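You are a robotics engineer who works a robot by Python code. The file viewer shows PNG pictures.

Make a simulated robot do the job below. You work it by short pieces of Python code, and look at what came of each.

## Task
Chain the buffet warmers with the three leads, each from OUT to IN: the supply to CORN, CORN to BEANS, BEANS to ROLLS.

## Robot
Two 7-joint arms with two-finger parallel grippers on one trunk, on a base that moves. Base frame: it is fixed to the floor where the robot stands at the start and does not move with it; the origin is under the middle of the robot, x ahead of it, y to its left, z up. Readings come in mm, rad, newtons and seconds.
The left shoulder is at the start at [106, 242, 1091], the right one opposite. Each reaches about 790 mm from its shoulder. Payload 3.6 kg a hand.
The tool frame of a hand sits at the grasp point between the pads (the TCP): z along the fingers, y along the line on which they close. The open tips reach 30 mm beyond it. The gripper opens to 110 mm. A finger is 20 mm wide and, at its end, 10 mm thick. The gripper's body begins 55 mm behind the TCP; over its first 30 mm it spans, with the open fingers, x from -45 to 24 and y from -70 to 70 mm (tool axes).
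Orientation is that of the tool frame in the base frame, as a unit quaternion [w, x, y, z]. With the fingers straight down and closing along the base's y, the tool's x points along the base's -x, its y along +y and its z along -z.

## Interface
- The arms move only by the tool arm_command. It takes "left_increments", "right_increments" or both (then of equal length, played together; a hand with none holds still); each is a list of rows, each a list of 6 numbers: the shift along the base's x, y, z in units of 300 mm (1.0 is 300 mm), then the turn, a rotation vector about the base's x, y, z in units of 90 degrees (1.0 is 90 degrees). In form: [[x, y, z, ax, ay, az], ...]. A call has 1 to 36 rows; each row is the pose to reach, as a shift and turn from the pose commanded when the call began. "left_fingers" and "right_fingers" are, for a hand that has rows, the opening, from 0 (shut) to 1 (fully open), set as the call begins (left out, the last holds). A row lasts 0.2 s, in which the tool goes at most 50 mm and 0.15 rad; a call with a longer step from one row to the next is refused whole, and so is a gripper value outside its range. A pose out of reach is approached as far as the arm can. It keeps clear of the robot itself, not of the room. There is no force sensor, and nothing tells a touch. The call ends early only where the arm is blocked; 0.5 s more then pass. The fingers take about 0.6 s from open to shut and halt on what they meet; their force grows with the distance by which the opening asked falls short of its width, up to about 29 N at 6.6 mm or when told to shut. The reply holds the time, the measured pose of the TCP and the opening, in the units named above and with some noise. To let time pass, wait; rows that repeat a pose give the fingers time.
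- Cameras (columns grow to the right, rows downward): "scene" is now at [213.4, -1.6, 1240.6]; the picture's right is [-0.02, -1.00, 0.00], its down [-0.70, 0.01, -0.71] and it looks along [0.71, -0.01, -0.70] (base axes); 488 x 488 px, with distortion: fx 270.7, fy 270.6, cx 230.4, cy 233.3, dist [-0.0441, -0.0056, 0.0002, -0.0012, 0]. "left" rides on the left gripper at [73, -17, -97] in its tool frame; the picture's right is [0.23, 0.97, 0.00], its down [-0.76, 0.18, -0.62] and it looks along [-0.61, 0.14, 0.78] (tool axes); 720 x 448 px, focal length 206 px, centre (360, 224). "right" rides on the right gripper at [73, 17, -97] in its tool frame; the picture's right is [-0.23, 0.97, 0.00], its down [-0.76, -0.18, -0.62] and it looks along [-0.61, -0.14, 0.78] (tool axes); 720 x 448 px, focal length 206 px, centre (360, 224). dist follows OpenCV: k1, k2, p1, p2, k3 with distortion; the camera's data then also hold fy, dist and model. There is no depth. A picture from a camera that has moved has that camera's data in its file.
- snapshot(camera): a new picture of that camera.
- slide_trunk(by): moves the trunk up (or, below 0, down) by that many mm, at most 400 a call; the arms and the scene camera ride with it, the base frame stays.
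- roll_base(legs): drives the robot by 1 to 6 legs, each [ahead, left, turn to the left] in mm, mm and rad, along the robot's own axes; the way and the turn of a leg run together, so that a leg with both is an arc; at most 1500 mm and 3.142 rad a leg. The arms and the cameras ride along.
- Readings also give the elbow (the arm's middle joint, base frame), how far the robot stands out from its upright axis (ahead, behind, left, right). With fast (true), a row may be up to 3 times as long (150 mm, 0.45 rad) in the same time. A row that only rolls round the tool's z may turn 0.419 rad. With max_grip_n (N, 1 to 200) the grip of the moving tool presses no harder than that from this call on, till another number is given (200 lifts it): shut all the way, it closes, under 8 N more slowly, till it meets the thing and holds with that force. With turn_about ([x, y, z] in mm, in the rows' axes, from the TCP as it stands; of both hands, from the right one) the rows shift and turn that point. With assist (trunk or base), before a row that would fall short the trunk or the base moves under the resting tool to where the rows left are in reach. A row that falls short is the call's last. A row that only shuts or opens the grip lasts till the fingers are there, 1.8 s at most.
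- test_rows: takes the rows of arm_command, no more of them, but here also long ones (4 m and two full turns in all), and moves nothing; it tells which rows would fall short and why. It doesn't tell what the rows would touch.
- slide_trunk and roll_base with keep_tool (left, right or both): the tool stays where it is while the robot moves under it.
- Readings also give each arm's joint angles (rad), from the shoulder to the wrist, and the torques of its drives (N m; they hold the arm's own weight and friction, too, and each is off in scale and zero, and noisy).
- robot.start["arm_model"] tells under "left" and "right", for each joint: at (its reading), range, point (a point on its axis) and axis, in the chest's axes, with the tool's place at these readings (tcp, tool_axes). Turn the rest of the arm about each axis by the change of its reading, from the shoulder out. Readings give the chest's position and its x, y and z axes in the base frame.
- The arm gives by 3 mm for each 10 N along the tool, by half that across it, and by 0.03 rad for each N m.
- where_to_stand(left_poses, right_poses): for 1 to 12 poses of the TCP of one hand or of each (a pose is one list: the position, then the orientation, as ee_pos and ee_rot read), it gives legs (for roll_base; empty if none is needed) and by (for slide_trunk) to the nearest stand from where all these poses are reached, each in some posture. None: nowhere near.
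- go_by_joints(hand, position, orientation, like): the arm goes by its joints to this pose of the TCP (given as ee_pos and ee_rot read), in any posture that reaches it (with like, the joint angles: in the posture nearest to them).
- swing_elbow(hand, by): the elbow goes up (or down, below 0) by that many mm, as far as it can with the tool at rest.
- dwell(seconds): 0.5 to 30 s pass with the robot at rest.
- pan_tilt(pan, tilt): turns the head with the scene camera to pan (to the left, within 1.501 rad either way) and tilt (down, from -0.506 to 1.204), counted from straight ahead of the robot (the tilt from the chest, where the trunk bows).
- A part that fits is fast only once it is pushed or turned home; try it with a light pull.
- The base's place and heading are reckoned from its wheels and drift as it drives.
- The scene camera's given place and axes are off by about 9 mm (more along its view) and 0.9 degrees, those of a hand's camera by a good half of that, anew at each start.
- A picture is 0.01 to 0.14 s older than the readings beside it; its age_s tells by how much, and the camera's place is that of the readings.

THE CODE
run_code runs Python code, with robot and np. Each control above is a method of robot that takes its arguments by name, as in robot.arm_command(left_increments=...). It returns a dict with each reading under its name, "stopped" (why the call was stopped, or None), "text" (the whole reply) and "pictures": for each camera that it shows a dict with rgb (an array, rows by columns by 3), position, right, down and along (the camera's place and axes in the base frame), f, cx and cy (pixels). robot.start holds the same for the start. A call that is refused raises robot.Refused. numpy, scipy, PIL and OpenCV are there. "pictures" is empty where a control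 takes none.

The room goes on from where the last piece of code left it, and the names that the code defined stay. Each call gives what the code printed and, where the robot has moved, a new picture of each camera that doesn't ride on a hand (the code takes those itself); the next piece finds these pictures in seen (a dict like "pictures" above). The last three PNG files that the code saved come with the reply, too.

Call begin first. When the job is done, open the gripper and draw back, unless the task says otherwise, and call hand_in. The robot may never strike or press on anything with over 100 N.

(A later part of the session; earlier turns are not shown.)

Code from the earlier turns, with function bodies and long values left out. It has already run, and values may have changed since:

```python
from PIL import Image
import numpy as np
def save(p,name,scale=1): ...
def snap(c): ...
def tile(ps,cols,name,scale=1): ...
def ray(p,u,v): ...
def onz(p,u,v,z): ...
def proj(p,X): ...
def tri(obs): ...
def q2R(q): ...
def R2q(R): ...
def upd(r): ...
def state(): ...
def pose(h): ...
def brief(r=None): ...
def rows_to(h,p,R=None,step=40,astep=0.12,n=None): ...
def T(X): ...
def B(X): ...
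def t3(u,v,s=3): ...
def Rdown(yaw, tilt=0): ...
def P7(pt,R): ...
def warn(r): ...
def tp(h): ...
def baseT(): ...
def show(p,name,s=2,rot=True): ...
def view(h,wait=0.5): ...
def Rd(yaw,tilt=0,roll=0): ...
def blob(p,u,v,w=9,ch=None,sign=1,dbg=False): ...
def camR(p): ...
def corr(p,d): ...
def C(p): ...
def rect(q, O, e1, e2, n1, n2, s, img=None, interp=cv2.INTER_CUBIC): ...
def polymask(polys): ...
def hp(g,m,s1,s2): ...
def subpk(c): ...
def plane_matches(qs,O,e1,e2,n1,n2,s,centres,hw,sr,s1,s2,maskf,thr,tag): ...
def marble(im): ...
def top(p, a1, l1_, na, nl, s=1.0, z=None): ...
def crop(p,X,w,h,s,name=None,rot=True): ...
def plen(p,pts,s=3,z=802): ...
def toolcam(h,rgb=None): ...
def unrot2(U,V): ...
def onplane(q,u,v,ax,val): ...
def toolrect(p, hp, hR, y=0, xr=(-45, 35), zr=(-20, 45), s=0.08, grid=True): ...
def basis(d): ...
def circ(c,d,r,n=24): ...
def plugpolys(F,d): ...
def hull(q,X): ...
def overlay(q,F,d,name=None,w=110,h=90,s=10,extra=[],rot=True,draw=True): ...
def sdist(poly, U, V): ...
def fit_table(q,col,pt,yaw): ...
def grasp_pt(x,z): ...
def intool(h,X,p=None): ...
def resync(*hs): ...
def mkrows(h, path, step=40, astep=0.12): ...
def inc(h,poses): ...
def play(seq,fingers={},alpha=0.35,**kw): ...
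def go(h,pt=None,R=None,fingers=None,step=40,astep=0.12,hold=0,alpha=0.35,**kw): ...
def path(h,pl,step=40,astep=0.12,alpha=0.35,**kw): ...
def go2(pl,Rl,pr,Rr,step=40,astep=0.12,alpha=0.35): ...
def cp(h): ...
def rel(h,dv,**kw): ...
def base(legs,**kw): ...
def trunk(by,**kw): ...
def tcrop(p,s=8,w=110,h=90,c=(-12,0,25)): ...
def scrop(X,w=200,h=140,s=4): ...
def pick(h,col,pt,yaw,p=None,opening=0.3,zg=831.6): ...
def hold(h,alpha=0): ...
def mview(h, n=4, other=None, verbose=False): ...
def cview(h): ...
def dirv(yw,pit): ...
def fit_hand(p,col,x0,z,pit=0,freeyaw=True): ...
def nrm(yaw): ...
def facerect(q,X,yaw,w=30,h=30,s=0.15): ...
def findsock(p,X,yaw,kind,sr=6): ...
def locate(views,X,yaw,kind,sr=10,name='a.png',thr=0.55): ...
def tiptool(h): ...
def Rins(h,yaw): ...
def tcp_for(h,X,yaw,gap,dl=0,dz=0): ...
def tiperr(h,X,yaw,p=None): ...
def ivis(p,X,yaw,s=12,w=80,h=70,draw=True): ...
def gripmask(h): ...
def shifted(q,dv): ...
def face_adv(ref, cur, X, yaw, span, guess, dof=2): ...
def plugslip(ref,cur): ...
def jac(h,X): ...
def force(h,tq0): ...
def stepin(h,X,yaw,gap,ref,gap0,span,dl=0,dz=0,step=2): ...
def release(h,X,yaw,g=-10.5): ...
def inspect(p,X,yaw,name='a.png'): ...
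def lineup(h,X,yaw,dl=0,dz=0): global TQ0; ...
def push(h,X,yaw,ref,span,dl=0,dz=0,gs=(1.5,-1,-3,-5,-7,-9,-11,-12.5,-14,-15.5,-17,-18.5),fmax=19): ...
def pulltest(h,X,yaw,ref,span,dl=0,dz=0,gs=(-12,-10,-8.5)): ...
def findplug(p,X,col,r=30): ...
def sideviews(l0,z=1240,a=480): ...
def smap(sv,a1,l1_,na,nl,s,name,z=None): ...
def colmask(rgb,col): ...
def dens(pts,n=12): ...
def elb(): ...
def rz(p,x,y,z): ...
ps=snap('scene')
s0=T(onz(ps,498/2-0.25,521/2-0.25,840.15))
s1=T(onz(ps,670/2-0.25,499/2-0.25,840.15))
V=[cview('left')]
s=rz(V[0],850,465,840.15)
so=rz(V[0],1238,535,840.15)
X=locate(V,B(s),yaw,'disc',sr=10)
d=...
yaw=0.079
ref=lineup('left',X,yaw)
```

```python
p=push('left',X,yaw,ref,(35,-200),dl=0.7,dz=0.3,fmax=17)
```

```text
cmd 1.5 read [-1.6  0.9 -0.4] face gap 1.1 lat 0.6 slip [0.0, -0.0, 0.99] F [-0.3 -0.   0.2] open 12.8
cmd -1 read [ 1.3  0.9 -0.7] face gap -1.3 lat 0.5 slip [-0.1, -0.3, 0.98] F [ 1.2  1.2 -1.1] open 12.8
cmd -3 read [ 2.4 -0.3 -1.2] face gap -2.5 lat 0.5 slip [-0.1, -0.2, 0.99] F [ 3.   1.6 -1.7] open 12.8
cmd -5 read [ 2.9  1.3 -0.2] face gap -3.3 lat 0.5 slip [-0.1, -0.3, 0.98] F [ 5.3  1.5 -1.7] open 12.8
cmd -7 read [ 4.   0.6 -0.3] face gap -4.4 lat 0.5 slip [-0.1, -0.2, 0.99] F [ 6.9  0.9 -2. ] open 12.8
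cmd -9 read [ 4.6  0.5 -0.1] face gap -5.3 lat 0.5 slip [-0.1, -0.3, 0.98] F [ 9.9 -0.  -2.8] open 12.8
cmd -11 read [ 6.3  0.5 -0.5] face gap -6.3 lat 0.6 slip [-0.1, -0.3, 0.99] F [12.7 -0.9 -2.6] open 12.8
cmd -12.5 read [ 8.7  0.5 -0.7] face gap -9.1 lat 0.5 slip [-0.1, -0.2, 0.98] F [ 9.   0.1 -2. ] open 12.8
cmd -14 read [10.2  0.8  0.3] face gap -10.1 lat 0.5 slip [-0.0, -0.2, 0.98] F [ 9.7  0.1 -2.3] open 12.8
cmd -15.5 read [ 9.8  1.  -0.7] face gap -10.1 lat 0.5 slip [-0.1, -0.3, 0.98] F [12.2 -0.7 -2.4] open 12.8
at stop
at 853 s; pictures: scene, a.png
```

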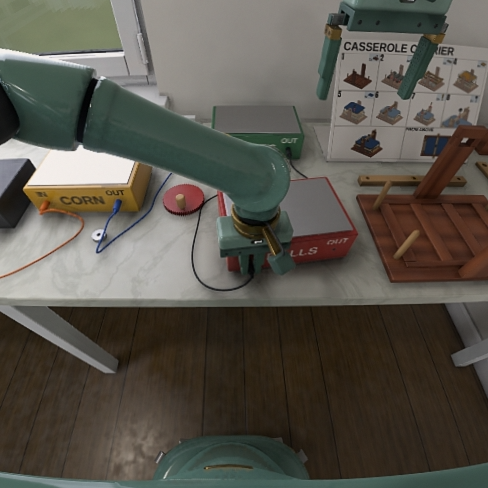

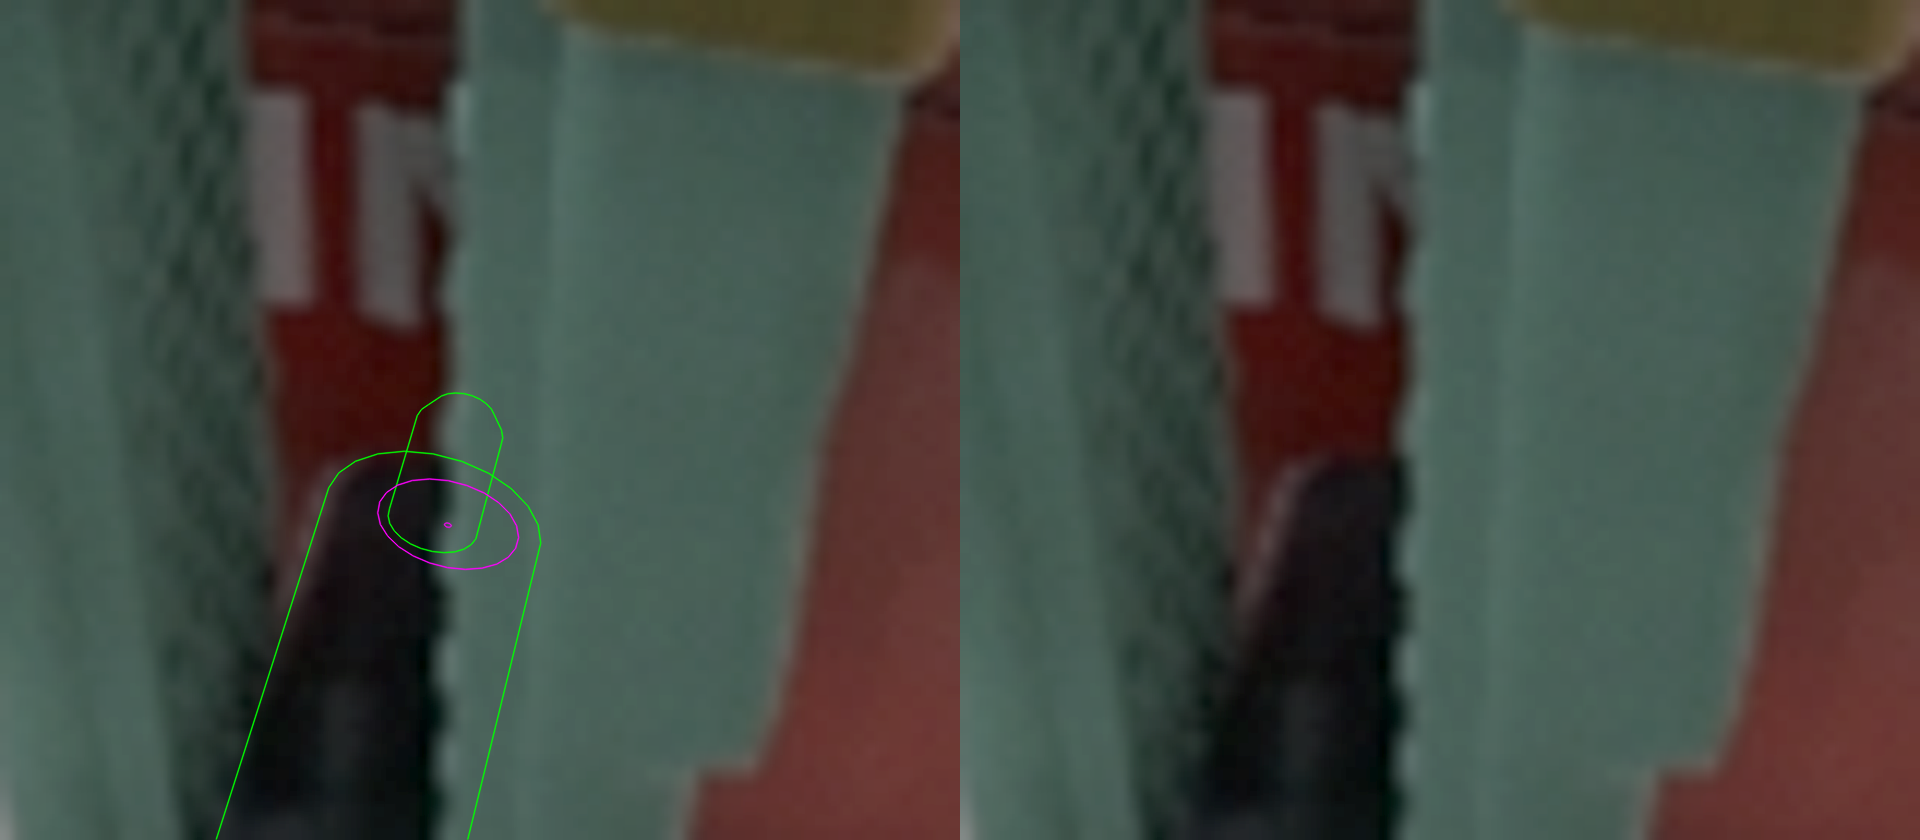

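```python
p=stepin('left',X,yaw,-17,ref,5,(35,-200),0.7,0.3)
p=pulltest('left',X,yaw,ref,(35,-200),dl=0.7,dz=0.3,gs=(-12,-10,-8.5,-7.2))
```

```text
cmd -17 read [9.9 0.7 0. ] face gap -10.2 lat 0.5 slip [-0.1, -0.2, 0.98] F [16.7 -1.  -2.7] open 12.8
cmd -12 read [ 9.7  0.6 -0.2] face gap -10.3 lat 0.5 slip [-0.0, -0.2, 0.98] F [ 8.1 -1.8 -2.3] open 12.8
cmd -10 read [ 9.9  0.7 -0.1] face gap -10.2 lat 0.4 slip [-0.1, -0.3, 0.98] F [ 2.  -0.9 -1.3] open 12.8
cmd -8.5 read [ 9.9  1.2 -0. ] face gap -10.2 lat 0.4 slip [-0.1, -0.3, 0.98] F [-1.  -0.4 -1.9] open 12.8
cmd -7.2 read [9.3 0.9 0.1] face gap -10.1 lat 0.4 slip [-0.1, -0.4, 0.97] F [-3.4  0.2 -1.4] open 12.8
at 858 s; pictures: scene
```

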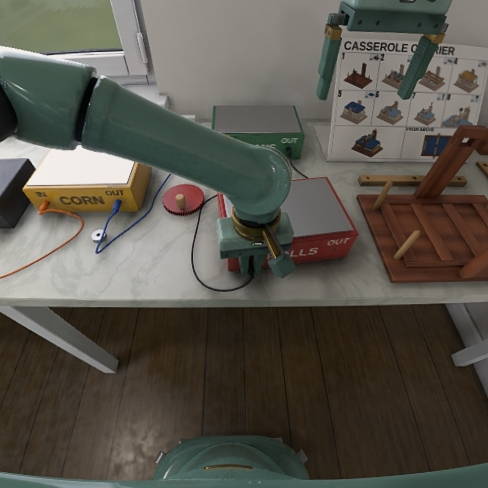

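```python
release('left',X,yaw)
XR=X.copy();yawR=yaw
go('left',T(X)+[-45,-15,100],Rd(-1.1),fingers=1.0);elb()
go('left',T(X)+[-35,-12,92],Rd(-1.3));elb()
pv=cview('left');inspect(pv,X,yaw);show(pv,'b.png');brief()
```

```text
{'left': [346.0, -1696.0, 1194.0], 'right': [250.0, -2281.0, 1281.0]} chest [    8. -1901.  1136.]
{'left': [348.0, -1692.0, 1176.0], 'right': [250.0, -2281.0, 1281.0]} chest [    8. -1902.  1136.]
t 865.3 stopped None base [476.3, -1841.1, 0.231]
  left [903.5, -1792.8, 931.1] [0.001, 0.485, 0.874, 0.0] open 110.1 q [1.929, 0.052, -1.77, 1.663, 2.203, -1.637, 0.827]
  right [1069.8, -1897.1, 1129.9] [0.001, -0.141, 0.99, 0.001] open 110.1 q [2.368, 0.494, -1.946, 1.307, 2.758, -2.018, 1.351]
at 865 s; pictures: scene, a.png, b.png
```

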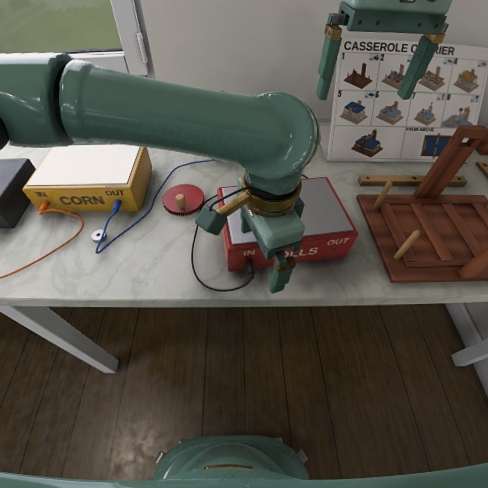

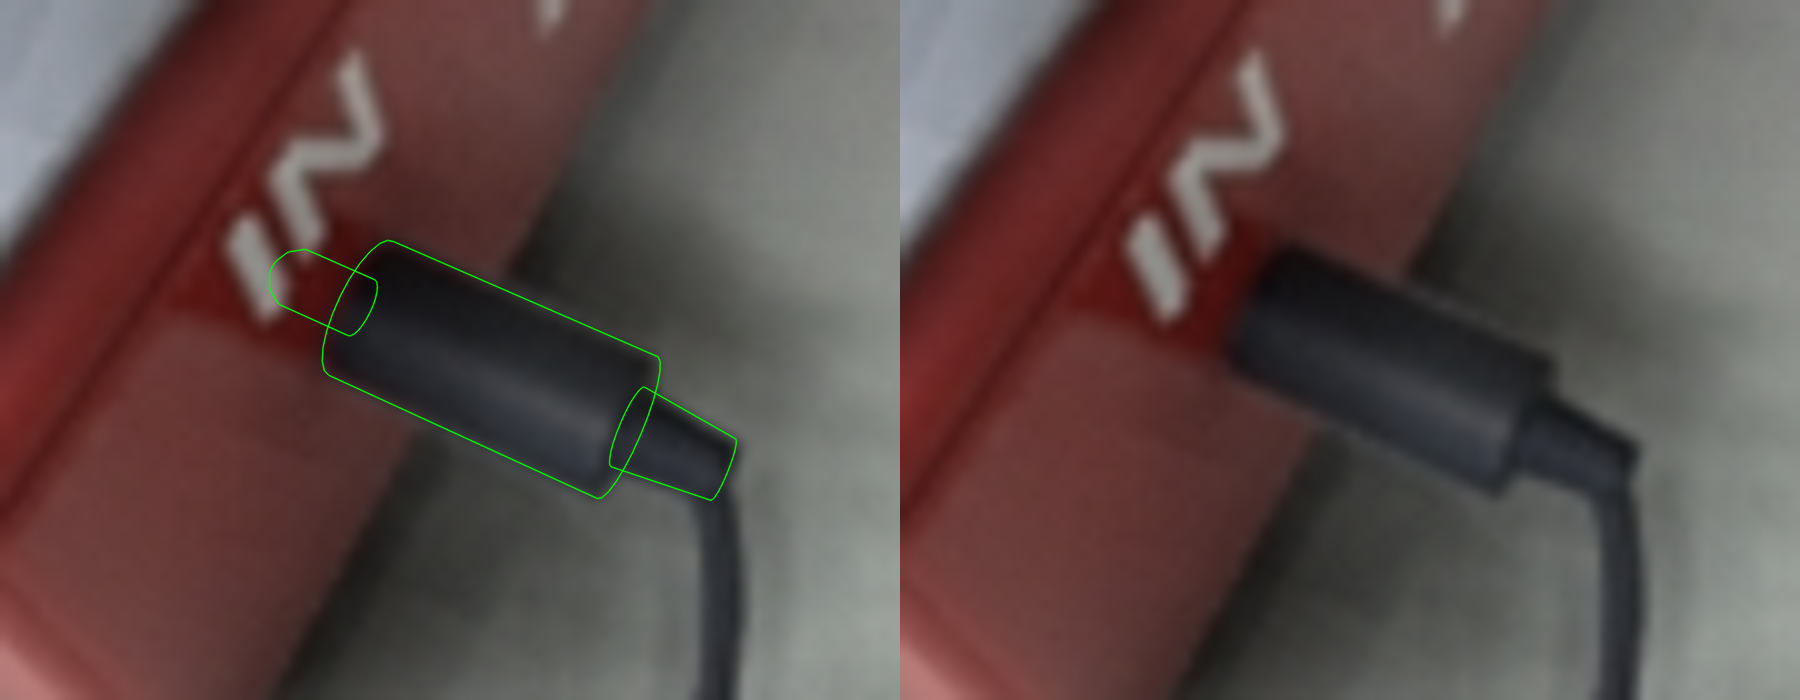

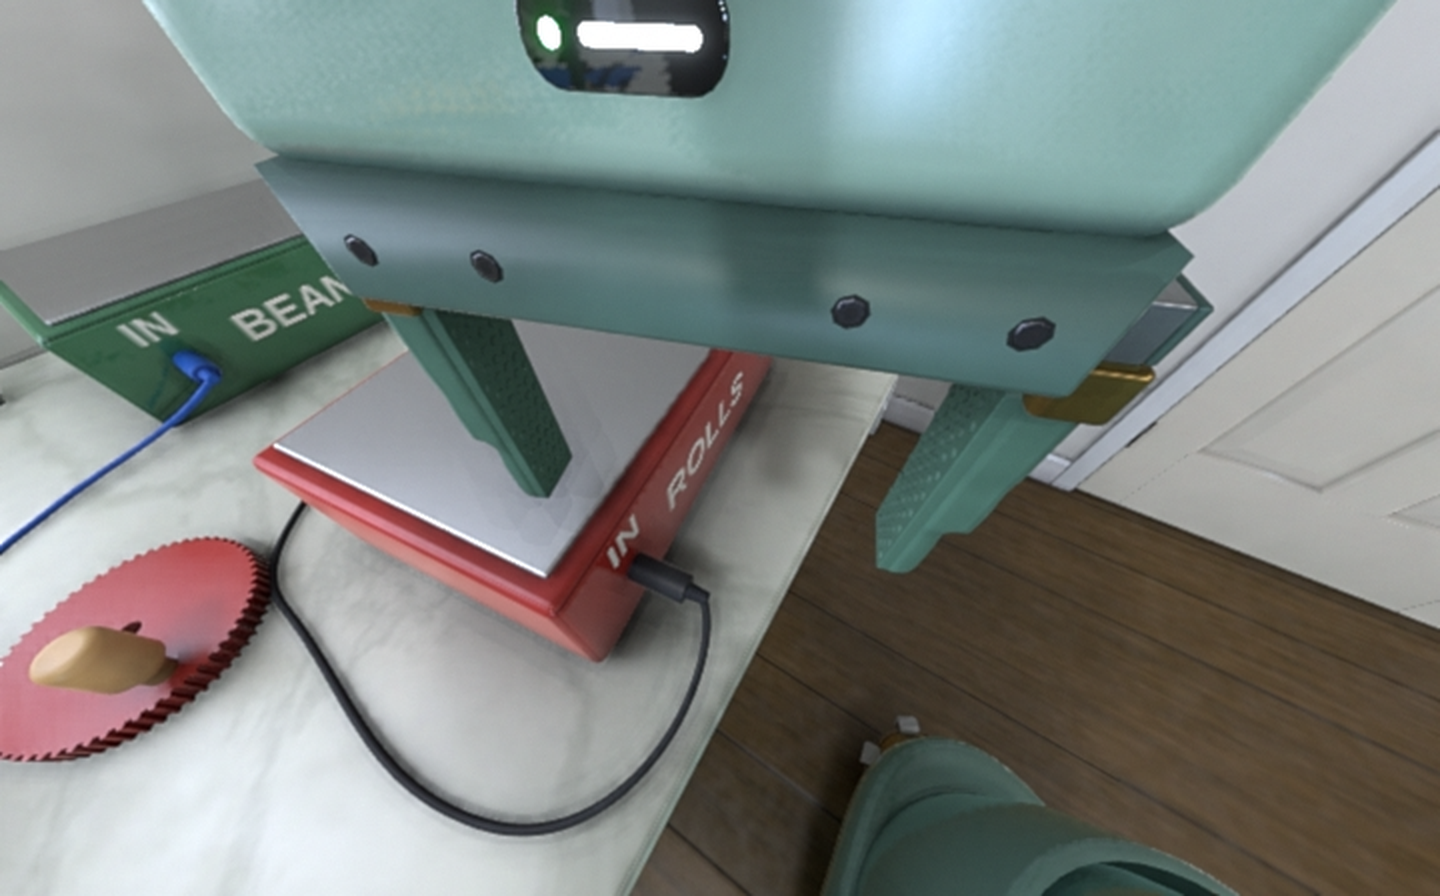

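```python
path('left',[(T(XR)+[-40,-12,200],Rd(-1.2)),([380,-1750,1080],Rd(-0.3))],step=25);elb()
go('left',[420,-1500,1040],Rd(0.0),step=25);elb()
pv=cview('left');show(pv,'a.png')
pr=cview('right');show(pr,'b.png')
brief()
```

```text
{'left': [248.0, -1490.0, 1288.0], 'right': [250.0, -2281.0, 1281.0]} chest [    8. -1901.  1136.]
{'left': [156.0, -1378.0, 1196.0], 'right': [250.0, -2281.0, 1281.0]} chest [    8. -1901.  1136.]
t 872.3 stopped None base [476.3, -1841.1, 0.231]
  left [827.2, -1320.6, 1038.9] [-0.002, -0.143, 0.99, 0.001] open 110.1 q [2.471, 1.25, -2.112, 1.778, 2.484, -2.044, 1.222]
  right [1069.7, -1896.8, 1129.9] [0.001, -0.141, 0.99, 0.001] open 110.1 q [2.368, 0.494, -1.946, 1.307, 2.758, -2.018, 1.351]
at 872 s; pictures: scene, a.png, b.png
```

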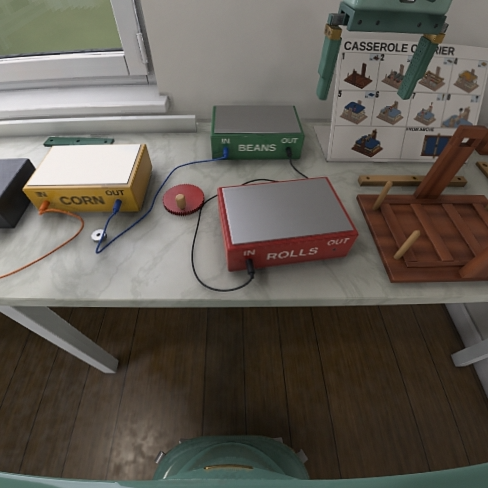

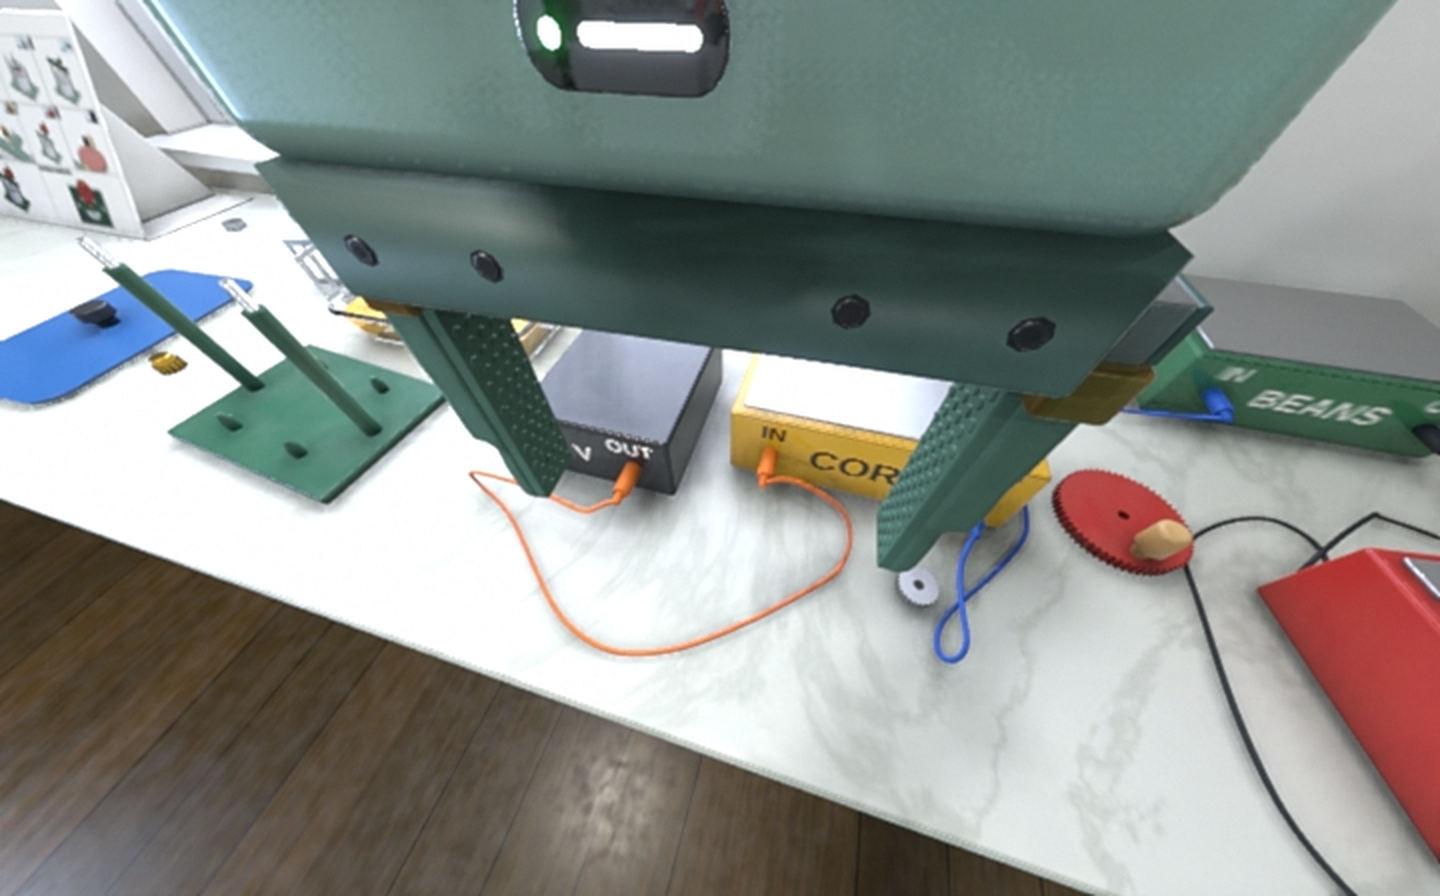

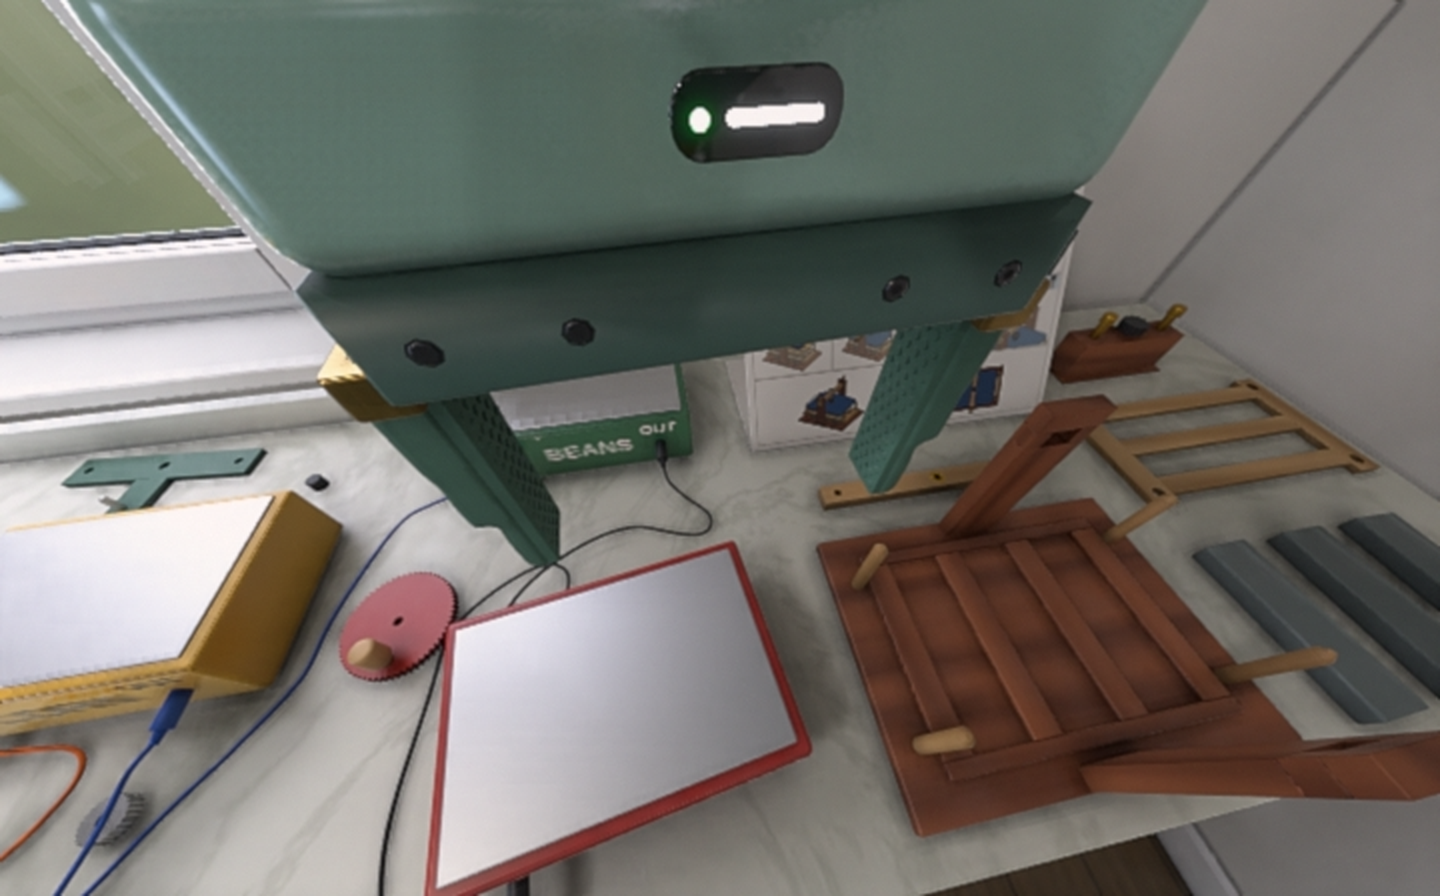

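```python
go2([330,-1520,1170],Rd(0.0),[340,-2230,1200],Rd(0.0),step=25);elb()
upd(robot.pan_tilt(pan=0.25,tilt=0.7));upd(robot.dwell(seconds=3));resync();brief()
ps=snap('scene');save(ps,'a.png',2)
Image.fromarray(ps['rgb'][190:390,0:488]).resize((1952,800),Image.LANCZOS).save('b.png')
```

```text
!! right hand out of reach, approached as far as the arm can: row 5 (row 5: joint 5 at its end (1 is at the shoulder); short by 21.0 mm and 0.0 rad)
{'left': [129.0, -1372.0, 1212.0], 'right': [183.0, -2346.0, 1302.0]} chest [    6. -1902.  1138.]
t 877.8 stopped None base [476.3, -1841.1, 0.231]
  left [776.8, -1348.3, 1120.7] [0.001, -0.144, 0.99, 0.002] open 110.1 q [2.704, 1.304, -2.066, 1.897, 2.841, -2.412, 1.566]
  right [1012.9, -1972.7, 1166.2] [0.001, -0.141, 0.99, 0.001] open 110.1 q [2.562, 0.747, -1.993, 1.606, 2.855, -2.108, 1.443]
at 878 s; pictures: scene, a.png, b.png
```

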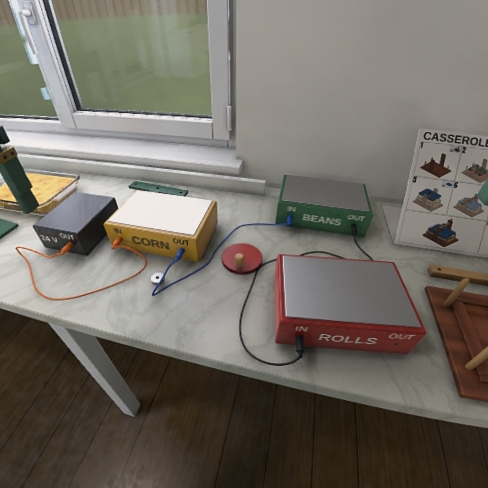

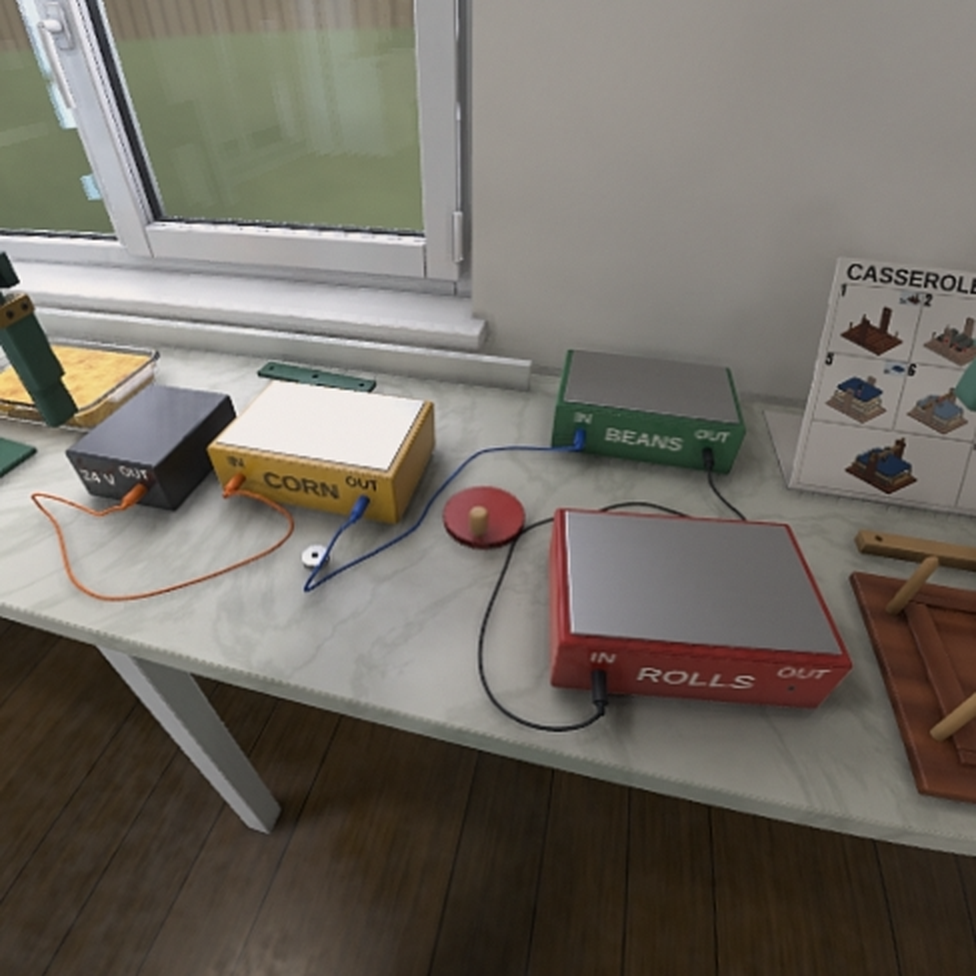

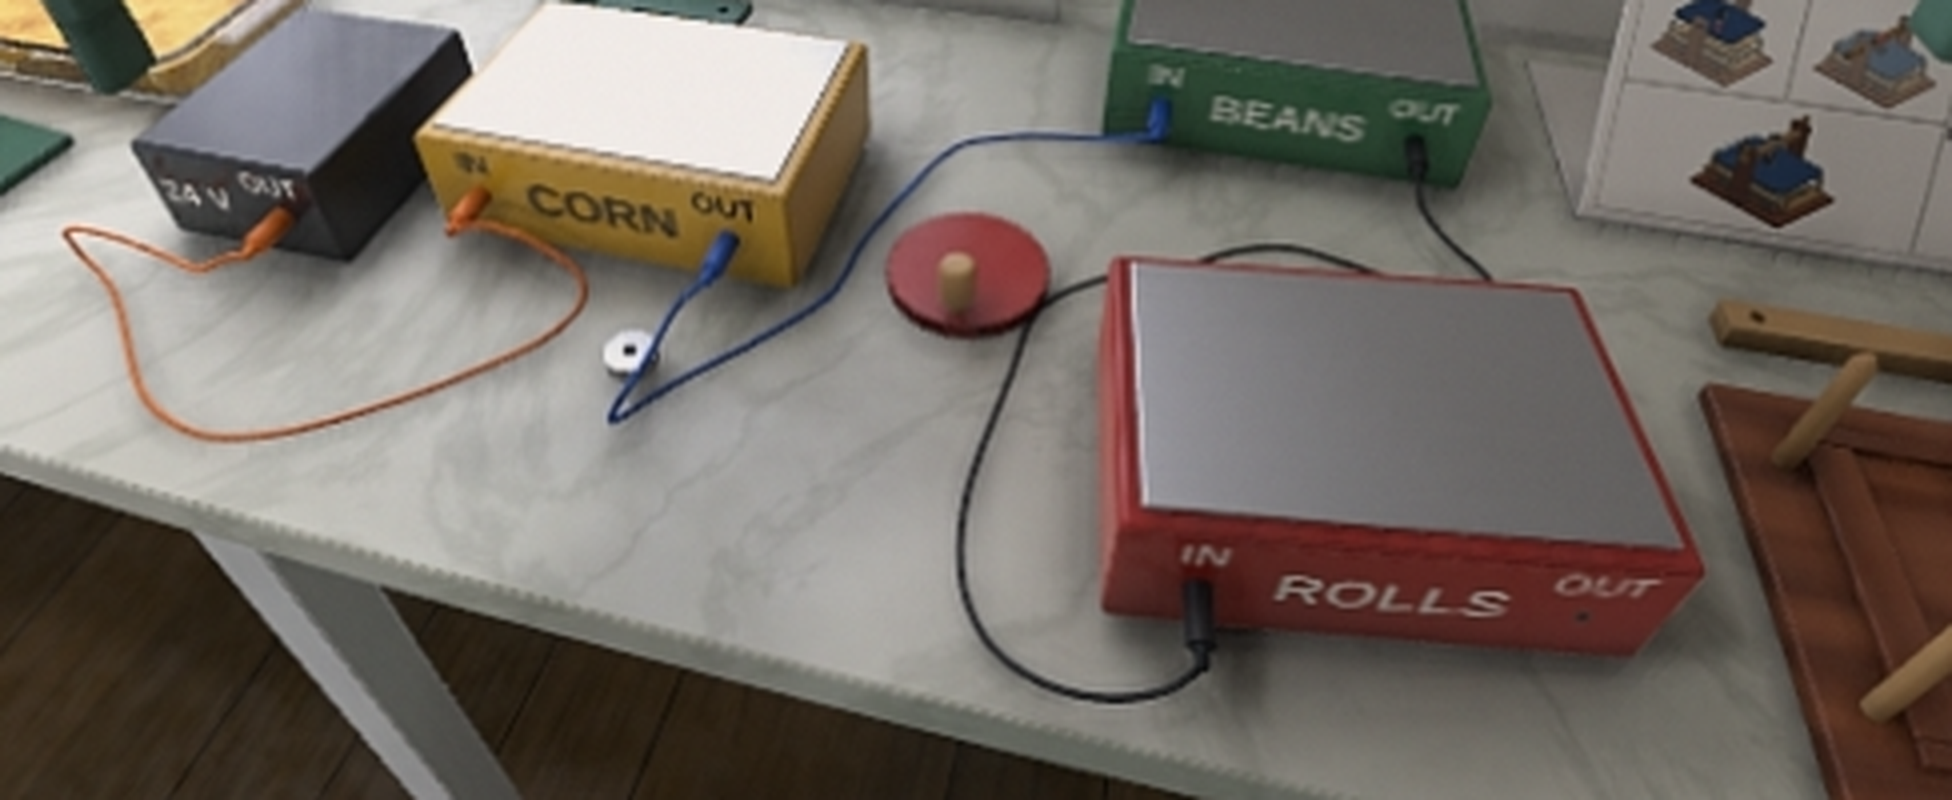

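Request:
hand_in()

```text
Handed in.
```

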